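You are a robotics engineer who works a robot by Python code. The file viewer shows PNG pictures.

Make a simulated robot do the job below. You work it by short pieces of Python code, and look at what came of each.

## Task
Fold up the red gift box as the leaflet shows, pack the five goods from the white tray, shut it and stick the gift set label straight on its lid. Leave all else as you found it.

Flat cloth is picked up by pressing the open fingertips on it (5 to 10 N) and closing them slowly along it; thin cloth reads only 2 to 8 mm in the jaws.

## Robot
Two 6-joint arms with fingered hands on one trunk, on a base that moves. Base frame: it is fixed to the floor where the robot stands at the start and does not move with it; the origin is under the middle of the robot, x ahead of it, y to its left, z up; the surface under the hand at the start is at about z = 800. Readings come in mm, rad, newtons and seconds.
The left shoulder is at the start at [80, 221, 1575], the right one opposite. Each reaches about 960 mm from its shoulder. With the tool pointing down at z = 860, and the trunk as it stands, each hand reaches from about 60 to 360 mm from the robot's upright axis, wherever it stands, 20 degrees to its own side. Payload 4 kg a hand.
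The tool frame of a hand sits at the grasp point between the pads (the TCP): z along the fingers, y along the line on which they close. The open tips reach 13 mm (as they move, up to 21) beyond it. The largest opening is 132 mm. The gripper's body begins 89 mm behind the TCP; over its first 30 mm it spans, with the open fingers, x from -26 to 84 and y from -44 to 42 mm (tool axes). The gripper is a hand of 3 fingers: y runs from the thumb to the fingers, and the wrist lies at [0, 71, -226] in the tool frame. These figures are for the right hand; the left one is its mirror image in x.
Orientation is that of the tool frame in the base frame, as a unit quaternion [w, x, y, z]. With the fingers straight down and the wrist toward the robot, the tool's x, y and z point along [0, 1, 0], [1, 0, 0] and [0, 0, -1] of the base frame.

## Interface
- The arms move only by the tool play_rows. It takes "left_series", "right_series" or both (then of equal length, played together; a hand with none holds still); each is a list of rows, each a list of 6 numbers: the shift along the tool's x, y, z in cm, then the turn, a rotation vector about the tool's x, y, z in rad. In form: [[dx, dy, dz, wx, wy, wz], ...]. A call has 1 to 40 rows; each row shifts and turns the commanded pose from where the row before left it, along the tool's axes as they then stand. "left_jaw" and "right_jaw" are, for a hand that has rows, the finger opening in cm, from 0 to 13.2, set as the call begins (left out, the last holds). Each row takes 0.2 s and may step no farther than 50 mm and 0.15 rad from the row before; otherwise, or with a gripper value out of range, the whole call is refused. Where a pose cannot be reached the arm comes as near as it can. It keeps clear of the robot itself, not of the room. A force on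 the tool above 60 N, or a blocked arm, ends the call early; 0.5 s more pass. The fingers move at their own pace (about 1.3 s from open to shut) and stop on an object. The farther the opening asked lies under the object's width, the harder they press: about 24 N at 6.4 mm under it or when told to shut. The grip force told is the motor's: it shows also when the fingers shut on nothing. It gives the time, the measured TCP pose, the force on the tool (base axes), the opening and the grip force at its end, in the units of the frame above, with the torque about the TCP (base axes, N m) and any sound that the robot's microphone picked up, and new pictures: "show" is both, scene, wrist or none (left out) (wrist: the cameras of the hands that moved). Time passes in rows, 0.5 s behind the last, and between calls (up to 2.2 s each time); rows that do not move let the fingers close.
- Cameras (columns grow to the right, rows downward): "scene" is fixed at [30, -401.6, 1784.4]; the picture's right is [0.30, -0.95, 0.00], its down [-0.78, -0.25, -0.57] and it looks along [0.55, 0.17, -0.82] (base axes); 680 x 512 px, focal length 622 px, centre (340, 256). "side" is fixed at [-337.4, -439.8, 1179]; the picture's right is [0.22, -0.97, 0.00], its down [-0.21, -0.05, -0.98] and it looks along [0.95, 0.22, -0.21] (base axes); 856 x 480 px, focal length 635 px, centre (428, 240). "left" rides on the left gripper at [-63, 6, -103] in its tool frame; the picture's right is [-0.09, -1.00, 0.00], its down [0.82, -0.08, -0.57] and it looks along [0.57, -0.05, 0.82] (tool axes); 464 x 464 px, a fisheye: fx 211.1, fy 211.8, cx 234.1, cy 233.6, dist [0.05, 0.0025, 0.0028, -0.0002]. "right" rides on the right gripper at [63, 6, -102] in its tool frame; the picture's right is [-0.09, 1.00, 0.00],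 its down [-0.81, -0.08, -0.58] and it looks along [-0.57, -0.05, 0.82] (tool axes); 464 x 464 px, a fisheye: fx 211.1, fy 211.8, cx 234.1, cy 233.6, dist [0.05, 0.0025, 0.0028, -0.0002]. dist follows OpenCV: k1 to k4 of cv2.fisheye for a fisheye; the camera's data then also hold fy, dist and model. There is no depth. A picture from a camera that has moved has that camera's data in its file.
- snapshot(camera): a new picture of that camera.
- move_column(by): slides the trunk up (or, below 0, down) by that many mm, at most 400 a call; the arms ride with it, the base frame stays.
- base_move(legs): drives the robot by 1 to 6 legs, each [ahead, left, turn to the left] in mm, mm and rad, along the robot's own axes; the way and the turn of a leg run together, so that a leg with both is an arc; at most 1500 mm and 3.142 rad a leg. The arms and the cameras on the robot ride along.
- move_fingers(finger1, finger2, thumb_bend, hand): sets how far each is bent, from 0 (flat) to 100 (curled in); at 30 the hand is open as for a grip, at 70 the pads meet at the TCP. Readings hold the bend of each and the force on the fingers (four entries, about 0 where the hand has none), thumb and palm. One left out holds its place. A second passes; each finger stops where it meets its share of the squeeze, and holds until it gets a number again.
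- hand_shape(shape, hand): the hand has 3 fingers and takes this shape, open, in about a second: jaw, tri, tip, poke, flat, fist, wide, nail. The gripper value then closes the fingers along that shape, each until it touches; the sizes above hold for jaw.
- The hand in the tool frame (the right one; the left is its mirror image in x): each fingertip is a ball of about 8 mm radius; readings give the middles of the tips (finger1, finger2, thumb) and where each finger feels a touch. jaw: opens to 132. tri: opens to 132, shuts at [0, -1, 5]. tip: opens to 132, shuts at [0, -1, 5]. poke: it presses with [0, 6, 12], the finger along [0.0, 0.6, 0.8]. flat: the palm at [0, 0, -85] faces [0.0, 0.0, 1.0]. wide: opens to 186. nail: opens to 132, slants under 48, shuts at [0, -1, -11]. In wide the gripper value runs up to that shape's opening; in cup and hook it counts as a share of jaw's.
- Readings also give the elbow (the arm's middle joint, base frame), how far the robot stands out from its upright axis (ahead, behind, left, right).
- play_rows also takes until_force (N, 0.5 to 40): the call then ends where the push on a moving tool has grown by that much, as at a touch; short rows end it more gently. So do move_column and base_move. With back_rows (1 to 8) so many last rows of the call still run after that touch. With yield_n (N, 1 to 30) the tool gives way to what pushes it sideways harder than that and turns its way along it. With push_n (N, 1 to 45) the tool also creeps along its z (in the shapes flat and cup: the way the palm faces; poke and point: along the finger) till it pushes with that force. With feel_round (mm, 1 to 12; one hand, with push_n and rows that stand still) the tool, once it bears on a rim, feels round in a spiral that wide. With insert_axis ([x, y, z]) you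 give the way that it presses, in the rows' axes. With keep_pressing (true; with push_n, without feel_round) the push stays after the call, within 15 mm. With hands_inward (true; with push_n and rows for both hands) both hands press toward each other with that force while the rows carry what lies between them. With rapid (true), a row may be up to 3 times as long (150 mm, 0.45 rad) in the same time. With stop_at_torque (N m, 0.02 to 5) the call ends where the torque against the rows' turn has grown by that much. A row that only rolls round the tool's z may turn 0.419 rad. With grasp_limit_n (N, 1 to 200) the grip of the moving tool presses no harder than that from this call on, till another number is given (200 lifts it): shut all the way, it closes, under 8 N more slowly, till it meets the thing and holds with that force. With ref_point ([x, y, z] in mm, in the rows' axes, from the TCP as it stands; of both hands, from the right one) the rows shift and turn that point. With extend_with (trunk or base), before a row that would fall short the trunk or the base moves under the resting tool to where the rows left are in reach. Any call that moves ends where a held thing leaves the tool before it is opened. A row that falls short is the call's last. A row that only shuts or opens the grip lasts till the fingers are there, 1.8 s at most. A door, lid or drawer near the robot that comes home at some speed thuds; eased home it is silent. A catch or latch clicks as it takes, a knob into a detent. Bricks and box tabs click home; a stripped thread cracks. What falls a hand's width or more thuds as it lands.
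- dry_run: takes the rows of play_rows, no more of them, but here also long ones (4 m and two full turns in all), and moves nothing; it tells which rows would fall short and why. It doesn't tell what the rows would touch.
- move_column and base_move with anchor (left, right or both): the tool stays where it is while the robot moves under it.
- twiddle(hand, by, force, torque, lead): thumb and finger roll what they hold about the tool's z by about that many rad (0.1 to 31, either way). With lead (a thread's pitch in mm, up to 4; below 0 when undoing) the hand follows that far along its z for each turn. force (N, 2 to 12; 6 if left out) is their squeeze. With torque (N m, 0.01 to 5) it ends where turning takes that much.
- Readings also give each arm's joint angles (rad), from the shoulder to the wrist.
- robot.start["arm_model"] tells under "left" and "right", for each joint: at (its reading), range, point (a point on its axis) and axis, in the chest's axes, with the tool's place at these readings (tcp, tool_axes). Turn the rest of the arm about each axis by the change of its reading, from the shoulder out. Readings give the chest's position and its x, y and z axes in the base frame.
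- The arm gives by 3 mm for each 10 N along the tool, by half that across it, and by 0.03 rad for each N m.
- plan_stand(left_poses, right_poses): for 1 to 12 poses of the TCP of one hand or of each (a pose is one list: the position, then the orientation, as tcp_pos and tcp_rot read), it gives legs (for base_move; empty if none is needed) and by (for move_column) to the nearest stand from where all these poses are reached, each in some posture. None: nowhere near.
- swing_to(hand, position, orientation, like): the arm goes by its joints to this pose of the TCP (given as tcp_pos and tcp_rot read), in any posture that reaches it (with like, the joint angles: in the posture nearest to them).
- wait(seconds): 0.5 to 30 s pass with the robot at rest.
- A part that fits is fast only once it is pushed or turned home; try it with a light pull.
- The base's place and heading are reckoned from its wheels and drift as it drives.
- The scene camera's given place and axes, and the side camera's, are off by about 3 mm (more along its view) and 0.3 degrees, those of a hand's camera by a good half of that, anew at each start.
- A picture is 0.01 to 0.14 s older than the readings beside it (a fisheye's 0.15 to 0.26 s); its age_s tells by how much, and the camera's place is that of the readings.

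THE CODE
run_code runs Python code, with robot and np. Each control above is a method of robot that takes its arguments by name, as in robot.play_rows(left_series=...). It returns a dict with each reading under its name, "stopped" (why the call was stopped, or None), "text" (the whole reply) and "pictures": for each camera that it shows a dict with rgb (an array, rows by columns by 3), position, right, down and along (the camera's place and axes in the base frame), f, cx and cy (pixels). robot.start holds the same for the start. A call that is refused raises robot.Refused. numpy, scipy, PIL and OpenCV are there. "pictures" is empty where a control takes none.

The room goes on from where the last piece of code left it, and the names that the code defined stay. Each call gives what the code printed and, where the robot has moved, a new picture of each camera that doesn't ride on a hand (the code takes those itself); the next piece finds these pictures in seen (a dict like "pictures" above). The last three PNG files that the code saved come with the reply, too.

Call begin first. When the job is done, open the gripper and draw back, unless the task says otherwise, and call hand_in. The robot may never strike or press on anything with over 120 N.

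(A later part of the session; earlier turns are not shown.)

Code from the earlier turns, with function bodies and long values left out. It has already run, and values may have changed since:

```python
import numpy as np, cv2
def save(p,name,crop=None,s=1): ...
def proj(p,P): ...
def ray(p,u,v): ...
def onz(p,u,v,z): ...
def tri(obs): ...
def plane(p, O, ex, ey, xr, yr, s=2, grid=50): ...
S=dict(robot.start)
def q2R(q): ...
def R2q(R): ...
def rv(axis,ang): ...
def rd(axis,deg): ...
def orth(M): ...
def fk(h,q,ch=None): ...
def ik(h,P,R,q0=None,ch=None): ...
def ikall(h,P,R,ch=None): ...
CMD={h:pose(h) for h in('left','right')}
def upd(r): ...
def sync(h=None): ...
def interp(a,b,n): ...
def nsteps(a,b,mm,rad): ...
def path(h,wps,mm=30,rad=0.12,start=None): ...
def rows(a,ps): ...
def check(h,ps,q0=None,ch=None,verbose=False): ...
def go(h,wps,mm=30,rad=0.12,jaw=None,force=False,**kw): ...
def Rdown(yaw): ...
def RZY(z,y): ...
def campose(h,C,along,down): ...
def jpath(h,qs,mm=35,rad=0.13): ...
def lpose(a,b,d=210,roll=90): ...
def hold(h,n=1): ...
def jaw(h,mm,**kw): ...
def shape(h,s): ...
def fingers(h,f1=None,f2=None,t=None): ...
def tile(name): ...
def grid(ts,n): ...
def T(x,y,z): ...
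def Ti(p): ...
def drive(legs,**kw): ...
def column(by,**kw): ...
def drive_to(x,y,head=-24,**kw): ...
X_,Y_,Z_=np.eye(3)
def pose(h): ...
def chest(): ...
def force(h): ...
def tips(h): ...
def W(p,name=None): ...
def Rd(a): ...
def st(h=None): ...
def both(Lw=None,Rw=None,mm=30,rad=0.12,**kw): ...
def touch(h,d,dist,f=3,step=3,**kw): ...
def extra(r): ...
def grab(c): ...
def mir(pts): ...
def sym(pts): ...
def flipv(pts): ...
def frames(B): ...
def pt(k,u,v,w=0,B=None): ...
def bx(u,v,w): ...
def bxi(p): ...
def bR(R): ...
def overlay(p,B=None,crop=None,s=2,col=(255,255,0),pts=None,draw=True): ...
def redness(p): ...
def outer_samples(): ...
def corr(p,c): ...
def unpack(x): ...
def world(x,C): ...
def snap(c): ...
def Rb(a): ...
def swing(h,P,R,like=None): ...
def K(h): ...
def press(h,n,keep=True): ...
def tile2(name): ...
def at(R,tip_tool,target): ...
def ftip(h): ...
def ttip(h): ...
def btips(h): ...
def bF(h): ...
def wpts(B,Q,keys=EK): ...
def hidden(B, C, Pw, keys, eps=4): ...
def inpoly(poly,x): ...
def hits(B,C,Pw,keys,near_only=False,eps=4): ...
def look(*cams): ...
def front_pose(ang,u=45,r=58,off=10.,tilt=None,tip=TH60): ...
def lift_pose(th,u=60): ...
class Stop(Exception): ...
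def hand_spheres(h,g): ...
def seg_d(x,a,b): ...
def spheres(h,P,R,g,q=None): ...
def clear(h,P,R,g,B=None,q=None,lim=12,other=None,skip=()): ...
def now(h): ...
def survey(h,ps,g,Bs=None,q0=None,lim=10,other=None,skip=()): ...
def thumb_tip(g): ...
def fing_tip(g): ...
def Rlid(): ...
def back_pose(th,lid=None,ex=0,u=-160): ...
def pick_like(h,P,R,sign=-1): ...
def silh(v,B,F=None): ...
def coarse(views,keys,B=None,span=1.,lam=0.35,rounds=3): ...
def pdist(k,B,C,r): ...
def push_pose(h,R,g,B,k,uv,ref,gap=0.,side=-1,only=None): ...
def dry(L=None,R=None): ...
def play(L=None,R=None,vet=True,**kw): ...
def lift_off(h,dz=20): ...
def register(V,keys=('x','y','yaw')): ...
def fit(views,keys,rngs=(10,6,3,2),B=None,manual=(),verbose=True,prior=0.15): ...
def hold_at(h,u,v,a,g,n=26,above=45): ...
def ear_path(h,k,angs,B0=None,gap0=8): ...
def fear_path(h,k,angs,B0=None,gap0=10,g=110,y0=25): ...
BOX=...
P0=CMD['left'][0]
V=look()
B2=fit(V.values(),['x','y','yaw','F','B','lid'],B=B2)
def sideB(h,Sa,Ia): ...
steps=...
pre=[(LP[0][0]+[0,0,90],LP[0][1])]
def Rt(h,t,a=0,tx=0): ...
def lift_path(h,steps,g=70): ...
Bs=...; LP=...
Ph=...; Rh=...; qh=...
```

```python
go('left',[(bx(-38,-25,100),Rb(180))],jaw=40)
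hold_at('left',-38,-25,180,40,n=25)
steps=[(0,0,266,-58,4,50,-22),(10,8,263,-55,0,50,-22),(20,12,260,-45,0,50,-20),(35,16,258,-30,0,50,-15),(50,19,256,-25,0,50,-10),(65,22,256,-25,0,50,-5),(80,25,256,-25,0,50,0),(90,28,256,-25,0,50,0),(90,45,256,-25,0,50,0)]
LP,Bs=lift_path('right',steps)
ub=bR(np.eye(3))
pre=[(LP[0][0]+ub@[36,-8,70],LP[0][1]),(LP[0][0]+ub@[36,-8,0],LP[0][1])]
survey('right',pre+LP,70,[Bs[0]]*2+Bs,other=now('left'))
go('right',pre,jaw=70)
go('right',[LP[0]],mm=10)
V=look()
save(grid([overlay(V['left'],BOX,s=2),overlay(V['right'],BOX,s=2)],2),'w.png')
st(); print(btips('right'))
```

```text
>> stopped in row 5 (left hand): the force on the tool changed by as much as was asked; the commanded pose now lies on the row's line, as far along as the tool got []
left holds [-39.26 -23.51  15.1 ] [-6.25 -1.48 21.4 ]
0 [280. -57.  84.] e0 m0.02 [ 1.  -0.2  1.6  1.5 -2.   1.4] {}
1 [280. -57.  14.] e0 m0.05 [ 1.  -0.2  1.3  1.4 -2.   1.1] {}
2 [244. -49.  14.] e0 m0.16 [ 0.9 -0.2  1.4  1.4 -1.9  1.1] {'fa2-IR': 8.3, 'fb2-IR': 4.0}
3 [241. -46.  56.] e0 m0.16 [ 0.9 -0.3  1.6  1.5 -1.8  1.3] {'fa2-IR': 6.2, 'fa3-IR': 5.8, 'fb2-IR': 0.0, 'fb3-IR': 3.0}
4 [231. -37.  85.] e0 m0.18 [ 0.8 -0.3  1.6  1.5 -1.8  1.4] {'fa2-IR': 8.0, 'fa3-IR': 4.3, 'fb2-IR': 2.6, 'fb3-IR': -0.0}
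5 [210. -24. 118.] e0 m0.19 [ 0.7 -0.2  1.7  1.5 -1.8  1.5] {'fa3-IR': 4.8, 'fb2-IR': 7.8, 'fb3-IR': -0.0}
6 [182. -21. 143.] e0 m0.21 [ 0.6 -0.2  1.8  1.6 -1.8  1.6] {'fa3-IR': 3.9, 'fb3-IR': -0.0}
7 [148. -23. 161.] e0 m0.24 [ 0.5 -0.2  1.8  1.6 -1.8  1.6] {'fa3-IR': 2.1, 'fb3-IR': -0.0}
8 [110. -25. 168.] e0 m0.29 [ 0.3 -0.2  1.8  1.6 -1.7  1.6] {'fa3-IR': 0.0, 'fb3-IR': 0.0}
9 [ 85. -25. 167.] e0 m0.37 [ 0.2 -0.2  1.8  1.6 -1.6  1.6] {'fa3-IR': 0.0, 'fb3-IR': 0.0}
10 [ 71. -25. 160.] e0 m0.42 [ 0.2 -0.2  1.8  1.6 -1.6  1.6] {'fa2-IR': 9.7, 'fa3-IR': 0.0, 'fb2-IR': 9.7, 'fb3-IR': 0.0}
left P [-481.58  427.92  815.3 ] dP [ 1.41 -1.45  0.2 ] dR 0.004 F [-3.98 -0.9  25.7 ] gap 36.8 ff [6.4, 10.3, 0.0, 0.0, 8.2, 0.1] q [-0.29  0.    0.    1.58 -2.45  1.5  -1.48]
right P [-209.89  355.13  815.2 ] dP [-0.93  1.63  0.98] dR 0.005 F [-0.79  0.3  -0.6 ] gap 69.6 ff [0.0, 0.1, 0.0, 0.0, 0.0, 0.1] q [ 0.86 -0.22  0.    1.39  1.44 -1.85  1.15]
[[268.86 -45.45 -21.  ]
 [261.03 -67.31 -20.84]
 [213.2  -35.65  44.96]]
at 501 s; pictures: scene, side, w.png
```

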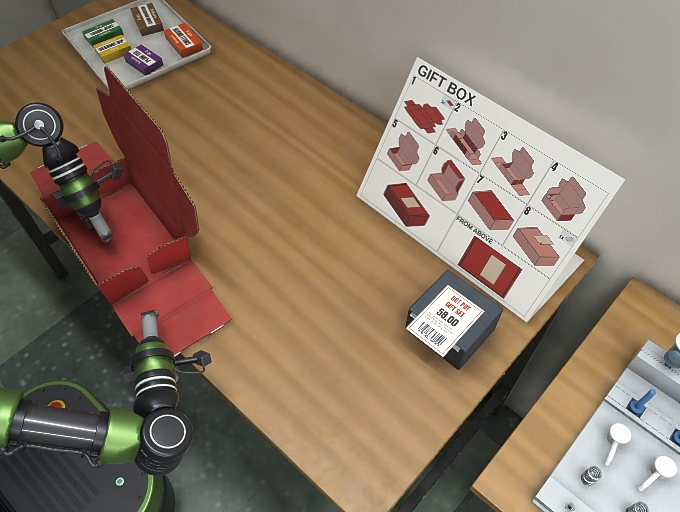

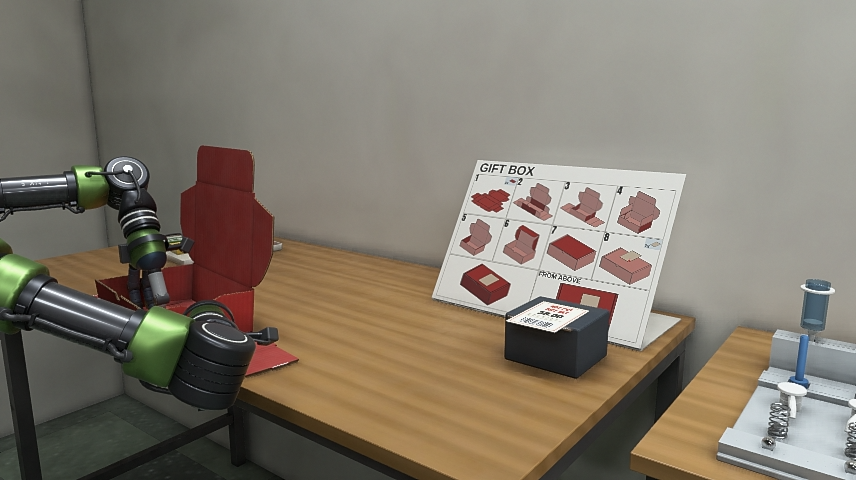

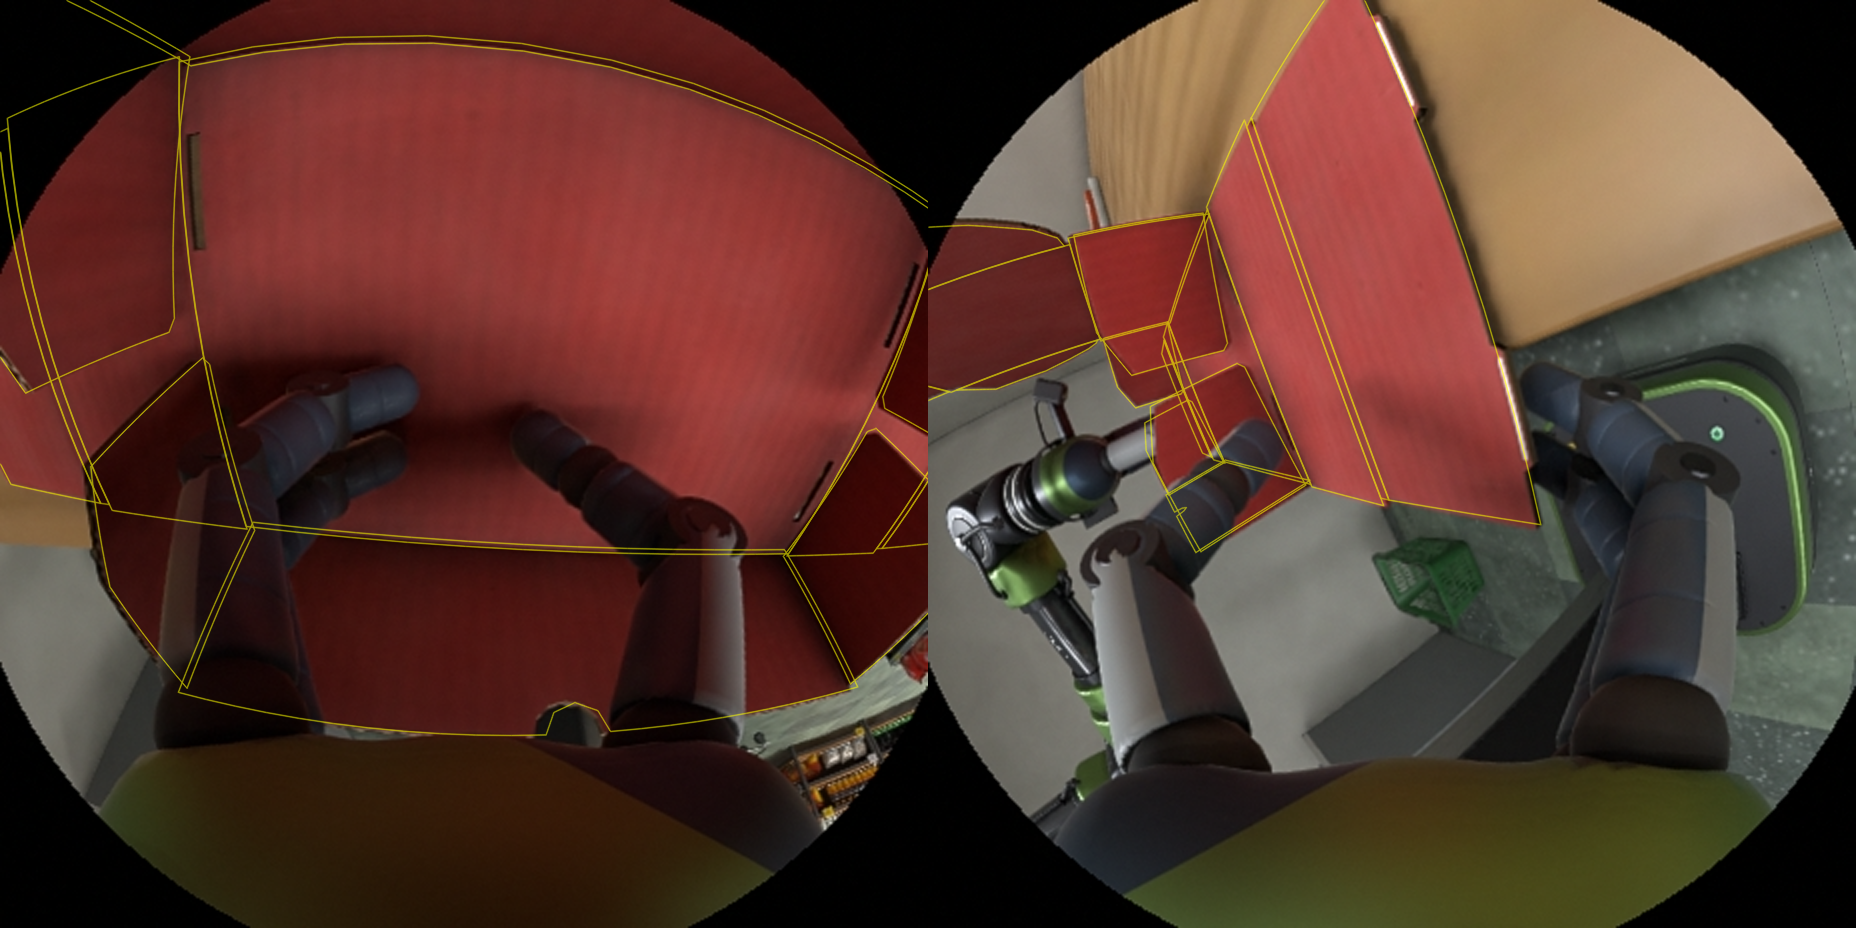

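```python
for i in (1,2,3,4):
    go('right',[LP[i]],mm=10); print(i,bF('right'),bF('left'),S['right_finger forces'])
V=look()
B2=fit(V.values(),['x','y','yaw','SR','IR'],B=Bs[4])
save(grid([overlay(V['left'],B2,s=2),overlay(V['right'],B2,s=2)],2),'w.png')
```

```text
1 [ 0.15 -0.75  0.  ] [-3.29 -1.03 23.6 ] [0.1, 0.7, 0.1, 0.1, 0.0, 0.1]
2 [ 0.76 -0.57  0.4 ] [-3.5  -2.15 24.9 ] [0.0, 1.1, 0.0, 0.1, 0.0, 0.0]
3 [ 0.21 -1.19 -1.3 ] [-3.97 -2.35 24.7 ] [0.1, 1.2, 0.1, 0.1, 0.0, 0.0]
4 [ 1.44  0.02 -0.7 ] [-4.13 -2.46 24.4 ] [0.0, 1.0, 0.0, 0.1, 0.1, 0.0]
fit {'x': (-442.7, 0.4), 'y': (446.2, 0.2), 'yaw': (-10.4, 0.1), 'SR': (51.8, 0.4), 'IR': (9.8, 0.7)} n [170, 94, 26, 136]
at 507 s; pictures: scene, side, w.png
```

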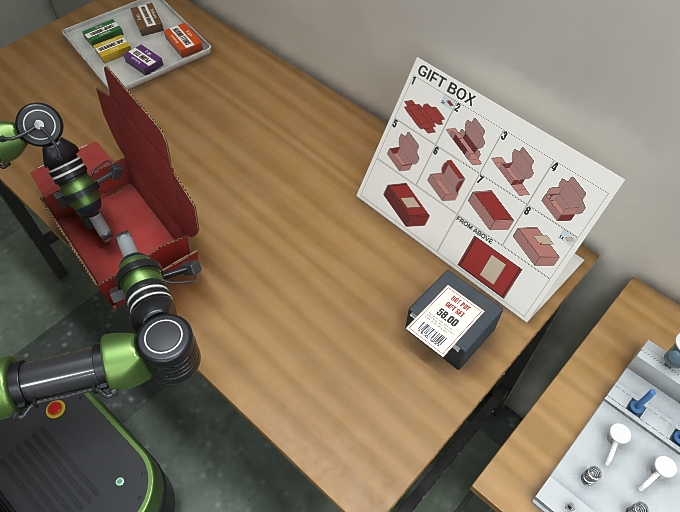

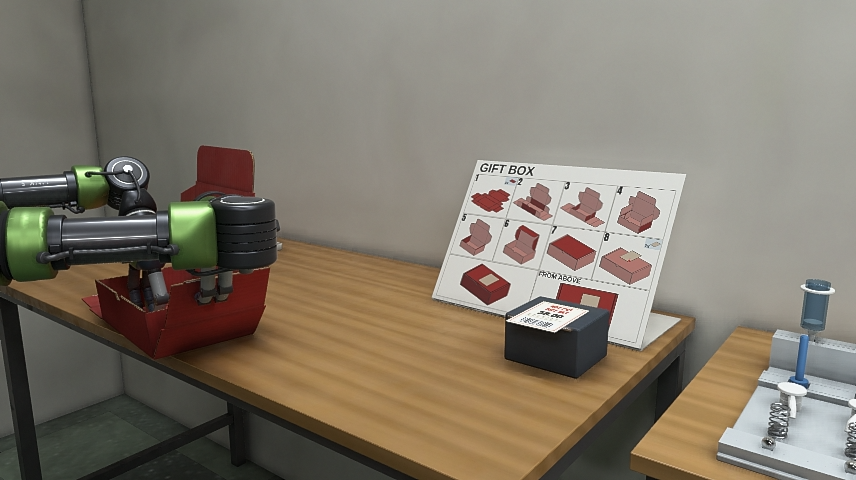

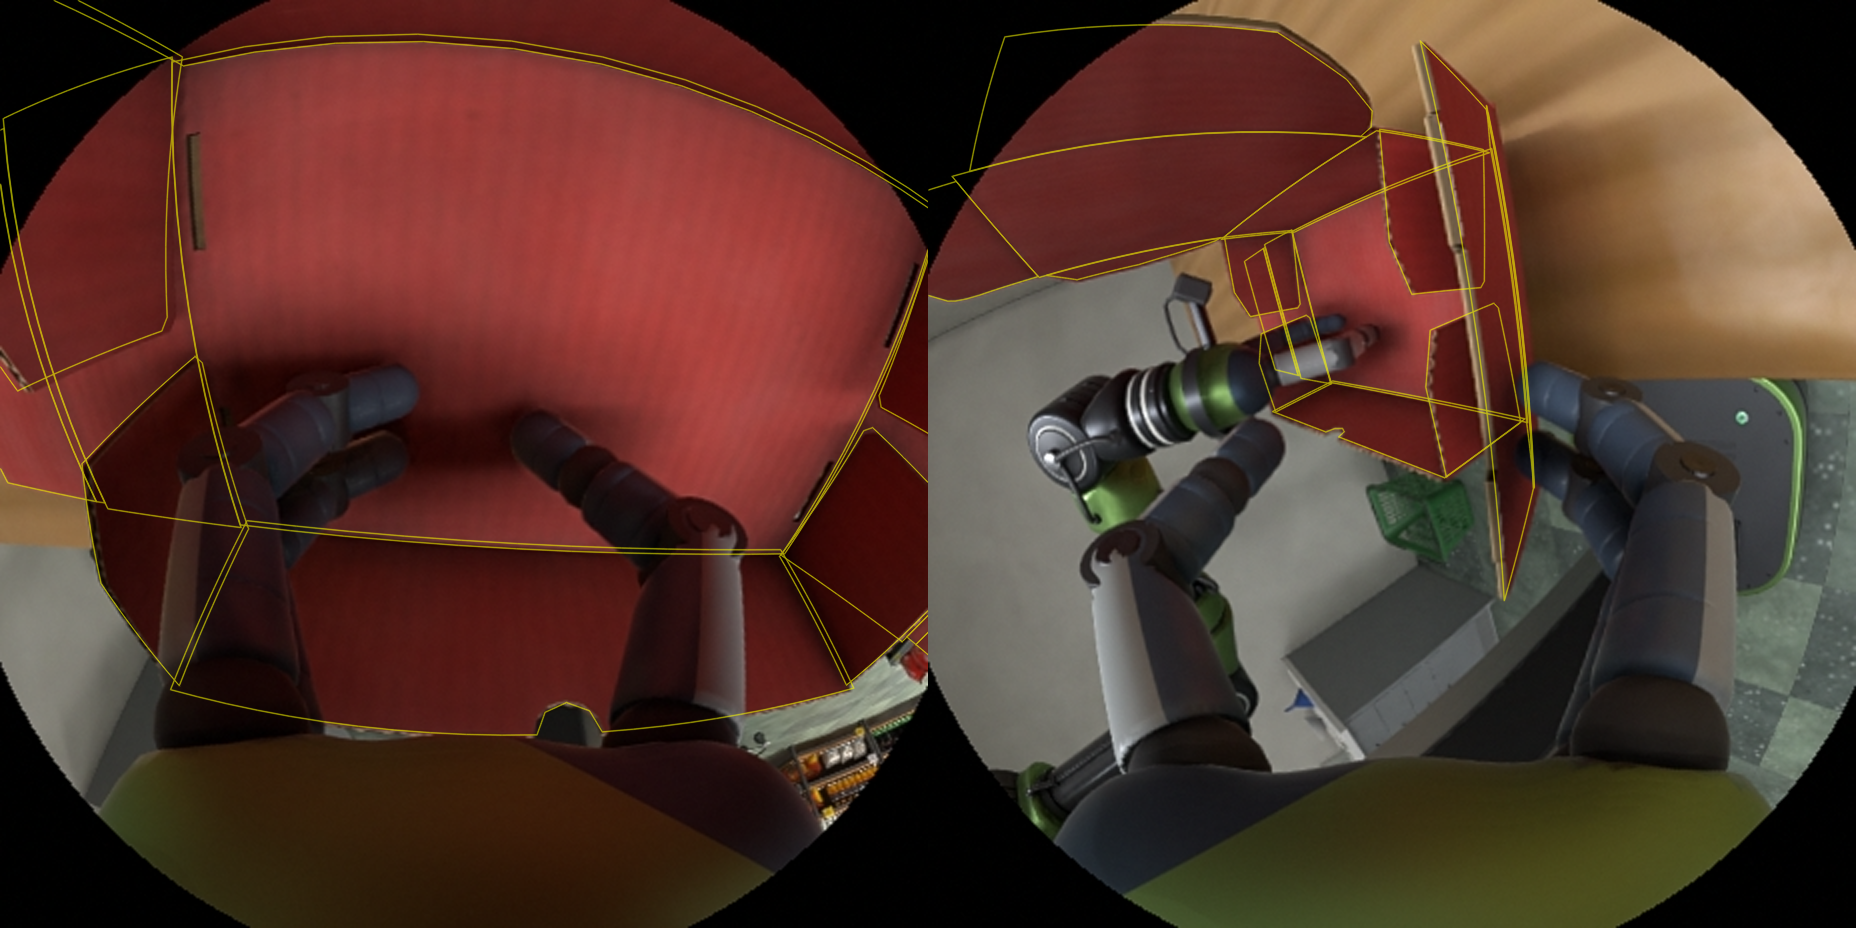

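```python
for i in (5,6,7,8):
    go('right',[LP[i]],mm=10); print(i,bF('right'),bF('left'),S['right_finger forces'])
V=look()
B2=fit(V.values(),['x','y','yaw','SR','IR','B','F'],B=Bs[8])
save(grid([overlay(V['left'],B2,s=2),overlay(V['right'],B2,s=2)],2),'w.png')
save(overlay(V['side'],B2,crop='auto'),'o.png')
```

```text
5 [0.75 0.15 0.2 ] [-3.5  -2.15 24.6 ] [0.1, 0.9, 0.0, 0.0, 0.0, 0.0]
6 [ 0.98 -0.9   0.4 ] [-3.16 -2.64 25.  ] [0.3, 0.4, 0.0, 0.0, 0.0, 0.1]
7 [ 2.94 -0.05  0.3 ] [-3.78 -2.09 24.7 ] [0.5, 1.4, 0.0, 0.0, 0.1, 0.0]
8 [3.02 0.01 1.  ] [-3.42 -1.73 25.2 ] [2.8, 0.0, 0.0, 0.0, 0.1, 0.0]
fit {'x': (-439.9, 0.2), 'y': (445.8, 0.3), 'yaw': (-10.3, 0.1), 'SR': (90.8, 0.4), 'IR': (42.2, 1.0), 'B': (83.9, 0.1), 'F': (86.1, 0.4)} n [186, 133, 23, 89]
crop (60, 124, 292, 378) 4.3
at 512 s; pictures: scene, side, w.png, o.png
```

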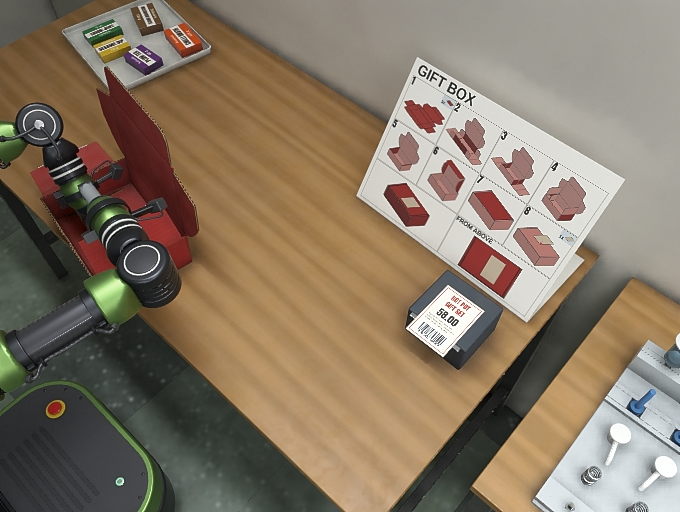

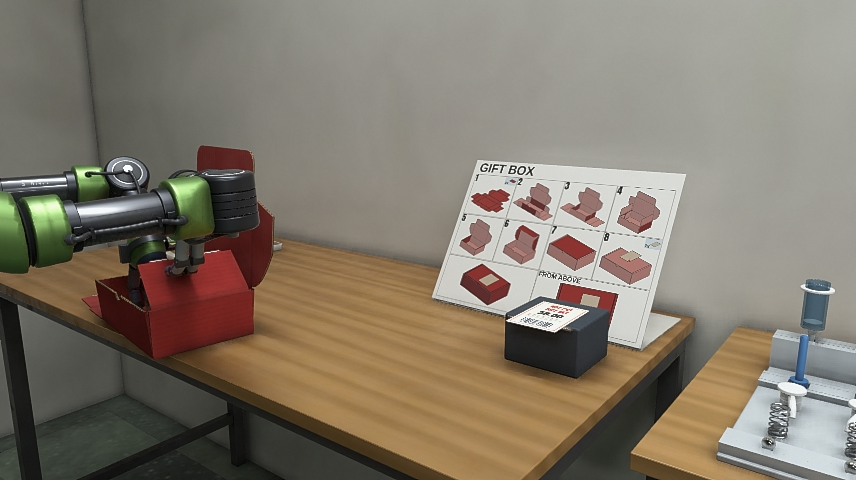

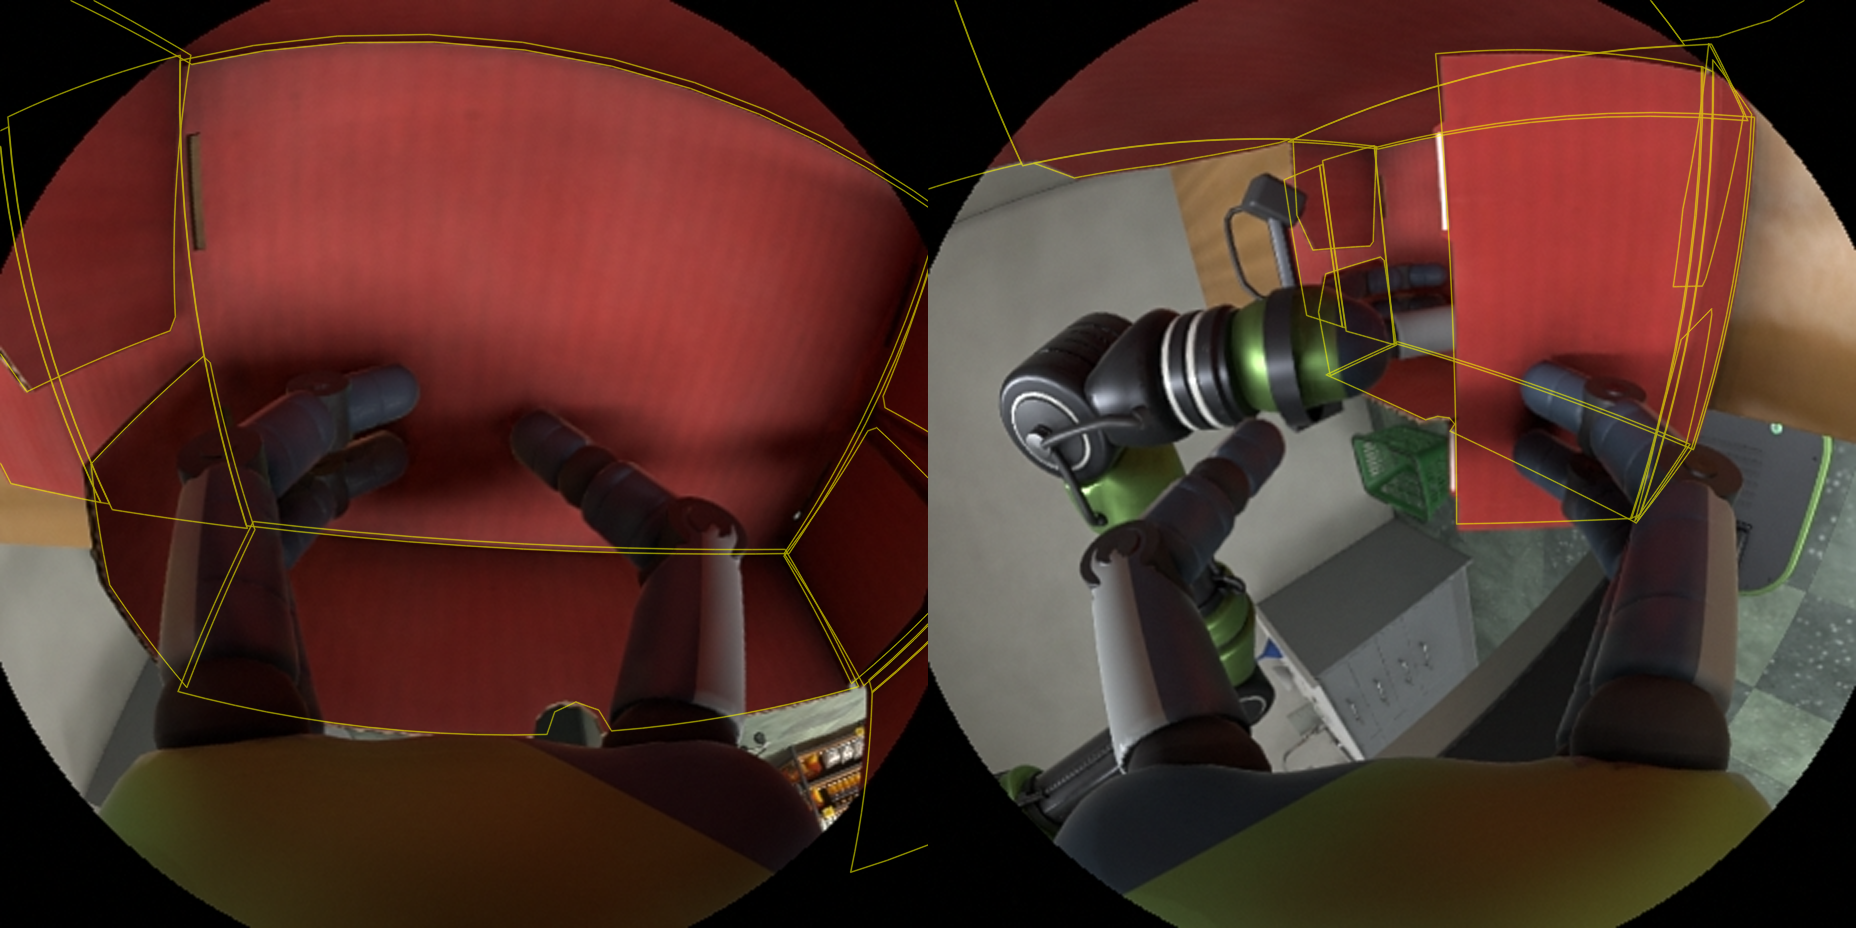

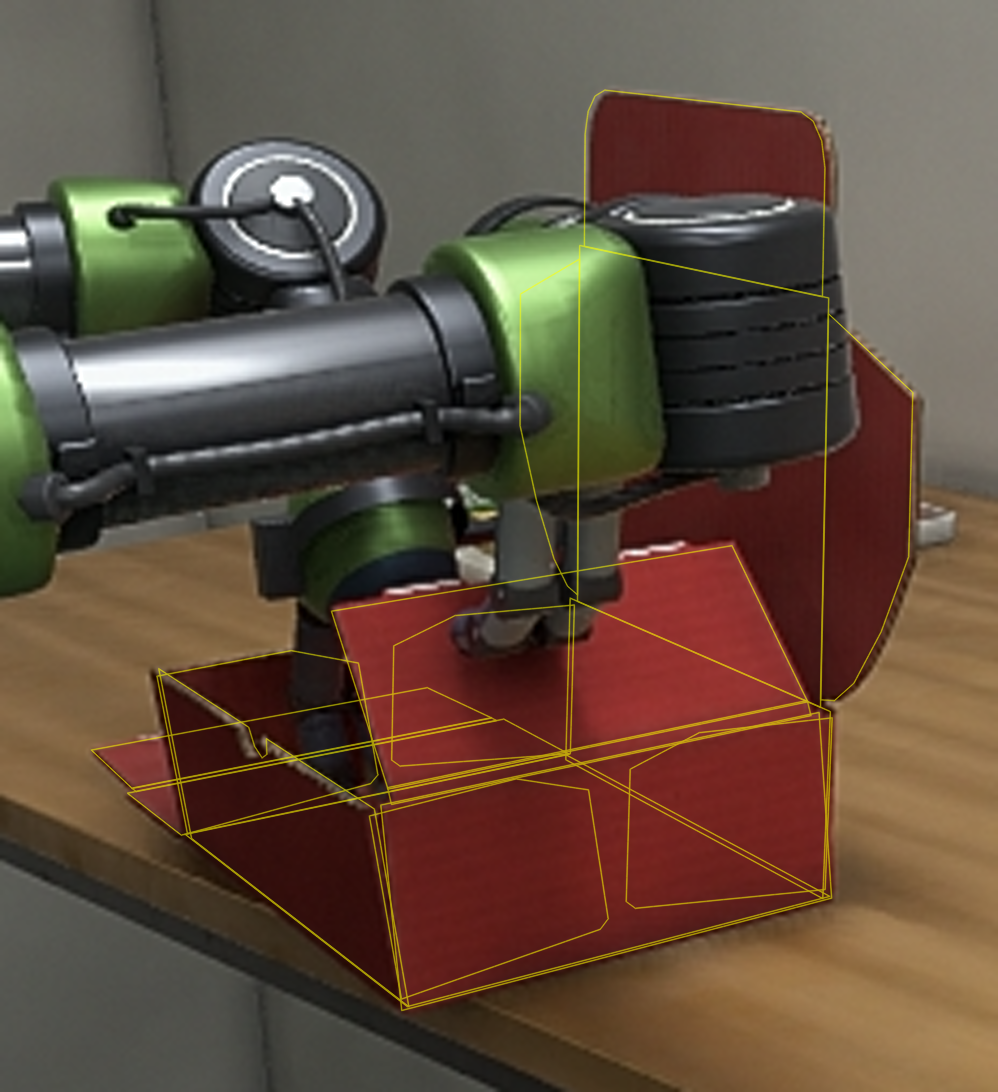

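```python
BOX.update({k:B2[k] for k in ('x','y','yaw','B','F')})
from scipy.optimize import brentq
def fdist(h,P,R,g,B,k,pre):
    names,C,r=spheres(h,P,R,g); m=np.array([n[:2] in pre for n in names]); return pdist(k,B,C[m],r[m]).min()
def vpose(h,Sa,Ia,t,a,g,dt,v,gap=0,fg=0):
    s=1 if h=='right' else -1; c='R' if s>0 else 'L'; B=sideB(h,Sa,Ia); R=Rt(h,t,a)
    mk=lambda g:push_pose(h,R,g,B,'I'+c,(s*(206.5+dt),v),thumb_tip(g),gap,side=-1,only=('t1','t2'))
    if g is None:
        def f(g):
            P,_=mk(g); names,C,r=spheres(h,P,R,g); m=np.array([n[:2] in('fa','fb') for n in names])
            Rk,tk=frames(B)['S'+c]; return (-((C[m]-tk)@Rk[:,2])-1.5-r[m]).min()-fg
        g=brentq(f,0,125)
    return mk(g),g,B
VS=[(55,12,50,-15,66,50,-15,20),(55,12,50,-15,66,50,-15,0),(70,15,50,-10,66,50,-15,0),(90,22,50,0,66,50,-15,0),(90,45,48,0,66,50,-15,0),(90,70,44,0,66,50,-15,0),(90,90,40,0,None,50,-15,0),(90,105,35,0,None,50,-15,0),(90,120,29,0,None,50,-15,0),(90,135,21,0,None,50,-15,0),(90,150,13,0,None,50,-15,0),(90,165,6,0,None,50,-15,0),(90,178,0,0,None,50,-15,0)]
VP=[vpose('right',*a) for a in VS]
survey('right',[p[0] for p in VP],[p[1] for p in VP],[p[2] for p in VP],other=now('left'),lim=8)
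for (P,R),g,B in VP: print(round(g,1),bxi(P+R@thumb_tip(g)).round(0),bxi(P+R@fing_tip(g)).round(0))
```

```text
0 [247. -23.  73.] e0 m0.10 [ 0.8 -0.2  1.5  1.5 -1.9  1.3] {}
1 [228. -23.  81.] e0 m0.15 [ 0.7 -0.2  1.6  1.5 -1.9  1.4] {'t2-IR': 0.0}
2 [196. -20.  97.] e0 m0.18 [ 0.6 -0.2  1.6  1.5 -1.8  1.4] {'t2-IR': 0.0}
3 [144. -15. 103.] e0 m0.19 [ 0.4 -0.1  1.6  1.5 -1.8  1.4] {'t2-IR': -0.0}
4 [125. -15.  96.] e0 m0.26 [ 0.4 -0.1  1.6  1.5 -1.7  1.4] {'t2-IR': 0.0}
5 [111. -15.  82.] e0 m0.34 [ 0.3 -0.1  1.6  1.5 -1.7  1.4] {'fb3-FR': 7.6, 'fa3-SR': 2.6, 'fb3-SR': 2.6, 't2-IR': -0.0}
6 [106. -15.  67.] e0 m0.39 [ 0.2 -0.1  1.6  1.4 -1.6  1.4] {'fa3-FR': 6.0, 'fb3-FR': 5.0, 'fa3-SR': -0.0, 'fb3-SR': 0.0, 't2-IR': 0.0}
7 [105. -15.  57.] e0 m0.44 [ 0.2 -0.2  1.6  1.3 -1.6  1.5] {'fa3-FR': 5.9, 'fb3-FR': 4.9, 'fa3-SR': 0.0, 'fb3-SR': 0.0, 't2-IR': -0.0}
8 [106. -15.  49.] e0 m0.48 [ 0.2 -0.2  1.7  1.2 -1.5  1.5] {'fa3-FR': 5.9, 'fb3-FR': 4.9, 'fa3-SR': 0.0, 'fb3-SR': 0.0, 't2-IR': -0.0}
9 [108. -15.  43.] e0 m0.53 [ 0.1 -0.2  1.7  1.1 -1.5  1.6] {'fa3-FR': 5.9, 'fb3-FR': 4.9, 'fa3-SR': 0.0, 'fb3-SR': 0.0, 't2-IR': -0.0}
10 [112. -15.  38.] e0 m0.56 [ 0.  -0.2  1.7  0.9 -1.5  1.7] {'fa3-FR': 5.9, 'fb3-FR': 4.9, 'fa3-SR': -0.0, 'fb3-SR': -0.0, 't2-IR': -0.0}
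11 [117. -15.  34.] e0 m0.57 [-0.  -0.2  1.8  0.8 -1.4  1.8] {'fa3-FR': 5.9, 'fb3-FR': 4.9, 'fa3-SR': 0.0, 'fb3-SR': 0.0, 't2-IR': -0.0}
12 [122. -15.  31.] e0 m0.57 [-0.1 -0.1  1.8  0.7 -1.4  1.8] {'fa3-FR': 5.9, 'fb3-FR': 4.9, 't2-FR': 2.4, 'fa3-SR': 0.0, 'fb3-SR': 0.0, 't2-SR': 7.7, 'fa3-IR': 7.8, 'fb3-IR': 7.8, 't2-IR': -0.0}
66 [218. -15. 103.] [269. -29.  39.]
66 [199. -15. 111.] [250. -29.  47.]
66 [166. -15. 127.] [218. -24.  63.]
66 [114. -15. 133.] [167. -15.  68.]
66 [ 94. -15. 125.] [149. -15.  62.]
66 [ 78. -15. 108.] [137. -15.  49.]
66.7 [ 71. -15.  91.] [135. -15.  36.]
62.8 [ 69. -15.  77.] [135. -15.  30.]
55.1 [ 72. -15.  63.] [135. -15.  27.]
44.5 [ 77. -15.  51.] [135. -15.  28.]
33.0 [ 86. -15.  40.] [134. -15.  28.]
20.9 [ 97. -15.  32.] [135. -15.  27.]
9.7 [108. -15.  27.] [135. -15.  26.]
at 512 s; pictures: none, as the robot has not moved
```

```python
go('right',[LP[7],LP[6],LP[5],LP[4]],mm=15)
P0=VP[0][0]
go('right',[(bx(255,-25,145),P0[1])],jaw=66,mm=20)
V=look()
B2=coarse(V.values(),['SR','IR'],sideB('right',58,15))
B2=fit(V.values(),['SR','IR'],B=B2)
save(grid([overlay(V['left'],B2,s=2),overlay(V['right'],B2,s=2)],2),'w.png')
save(overlay(V['side'],B2,crop='auto'),'o.png')
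```

```text
coarse {'SR': 58.0, 'IR': 12.3}
fit {'SR': (59.6, 0.6), 'IR': (7.9, 1.8)} n [181, 93, 22, 120]
crop (60, 124, 292, 378) 4.3
at 516 s; pictures: scene, side, w.png, o.png
```

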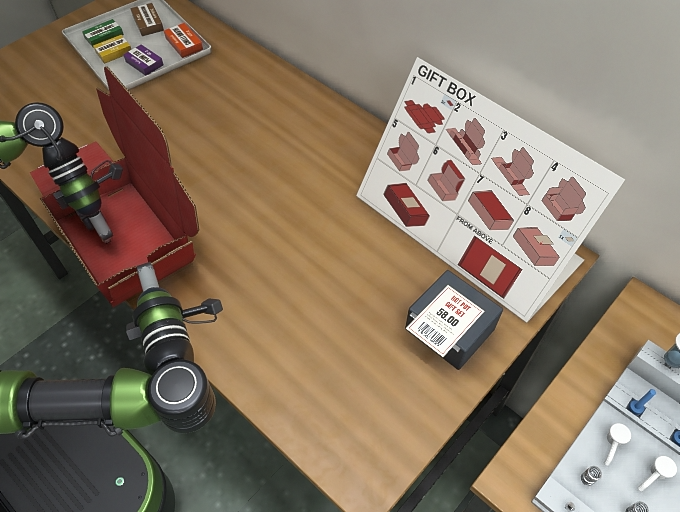

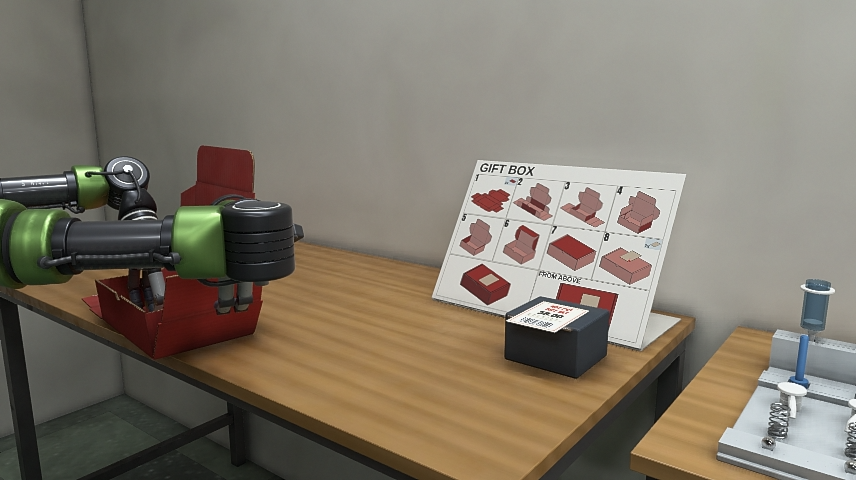

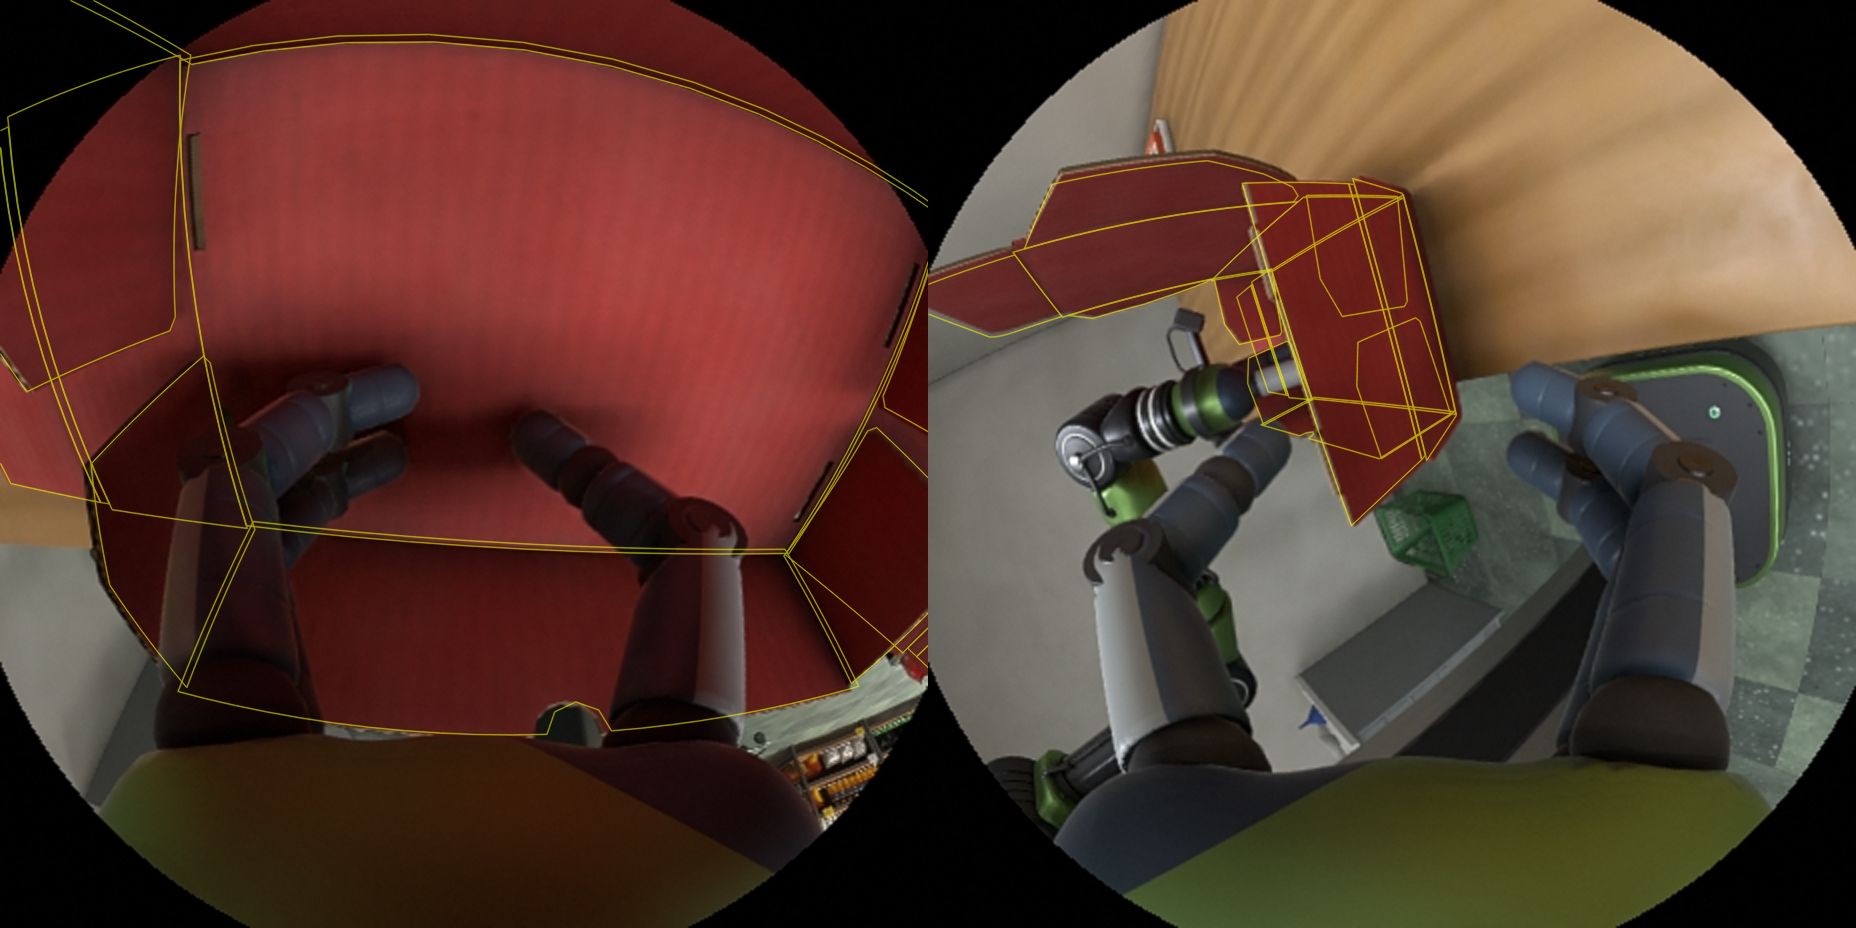

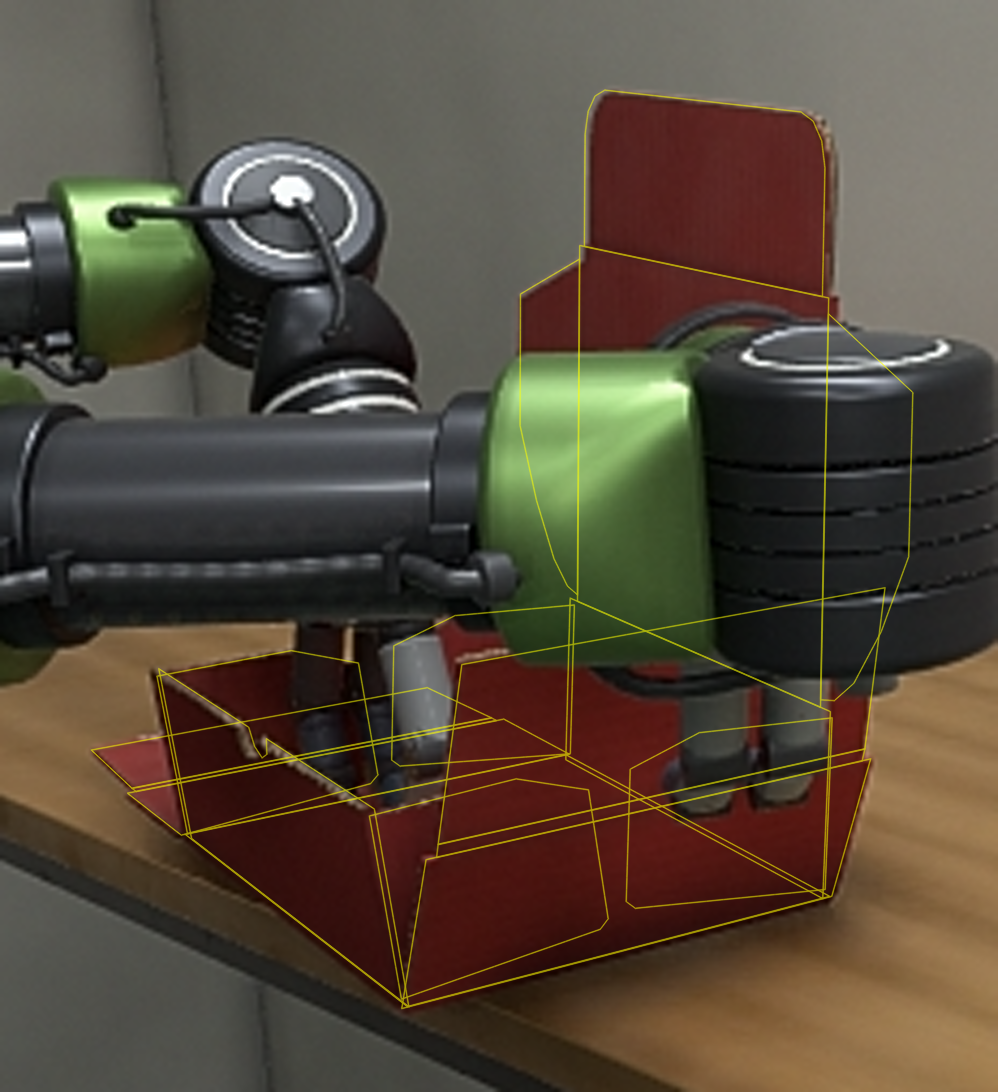

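```python
def vstep(h,i,VP,mm=8):
    (P,R),g,B=VP[i]; cur=S[h+'_finger_gap']
    kw={} if abs(g-vstep.g.get(h,-99))<3 else dict(jaw=g)
    if kw: vstep.g[h]=g
    r=go(h,[(P,R)],mm=mm,rad=0.08,**kw); o='left' if h=='right' else 'right'
    print(i,'g',round(g,1),S[h+'_finger_gap'],bF(h),bF(o),S[h+'_finger forces'],btips(h).round(0).tolist())
    return r
vstep.g={'right':66}
go('right',[VP[0][0]],mm=20)
for i in range(1,8): vstep('right',i,VP)
V=look()
B2=fit(V.values(),['x','y','yaw','SR','IR','B','F'],B=VP[7][2])
save(grid([overlay(V['left'],B2,s=2),overlay(V['right'],B2,s=2)],2),'w.png')
save(overlay(V['side'],B2,crop='auto'),'o.png')
```

```text
1 g 66 65.5 [-0.27 -0.31  1.4 ] [-2.93 -2.97 25.  ] [0.1, 0.0, 0.0, 0.0, 0.0, 0.0] [[253.0, -17.0, 47.0], [247.0, -40.0, 48.0], [198.0, -15.0, 111.0]]
2 g 66 65.4 [ 0.64 -0.41  0.1 ] [-4.5 -2.1 24.6] [0.0, 0.0, 0.0, 0.0, 0.4, 0.0] [[218.0, -11.0, 64.0], [214.0, -35.0, 65.0], [164.0, -14.0, 128.0]]
3 g 66 65.3 [ 0.67 -0.27  0.5 ] [-3.91 -2.07 24.6 ] [0.0, 0.1, 0.0, 0.0, 1.4, 0.0] [[165.0, -2.0, 69.0], [166.0, -25.0, 70.0], [113.0, -13.0, 132.0]]
4 g 66 65.7 [2.6  0.45 0.6 ] [-4.37 -1.41 25.2 ] [0.0, 0.1, 0.0, 0.0, 2.3, 0.0] [[150.0, -2.0, 63.0], [150.0, -26.0, 64.0], [95.0, -13.0, 126.0]]
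5 g 66 66.0 [1.08 0.37 2.1 ] [-4.39 -1.91 25.2 ] [0.0, 0.0, 0.1, 0.1, 2.4, 0.0] [[138.0, -3.0, 51.0], [138.0, -27.0, 52.0], [78.0, -15.0, 109.0]]
6 g 66.7 65.6 [ 1.31 -0.32  1.9 ] [-3.33 -2.04 24.1 ] [0.1, 0.1, 0.1, 0.1, 2.4, 0.1] [[134.0, -3.0, 38.0], [134.0, -27.0, 38.0], [72.0, -15.0, 92.0]]
7 g 62.8 63.6 [0.85 1.06 2.6 ] [-3.17 -1.92 24.4 ] [0.1, 0.1, 0.0, 0.0, 1.9, 0.0] [[135.0, -3.0, 31.0], [135.0, -27.0, 31.0], [69.0, -15.0, 79.0]]
fit {'x': (-439.1, 0.2), 'y': (445.3, 0.2), 'yaw': (-10.4, 0.1), 'SR': (91.5, 0.4), 'IR': (99.2, 2.1), 'B': (83.9, 0.1), 'F': (86.4, 0.3)} n [187, 143, 26, 87]
crop (60, 124, 292, 379) 4.3
at 526 s; pictures: scene, side, w.png, o.png
```

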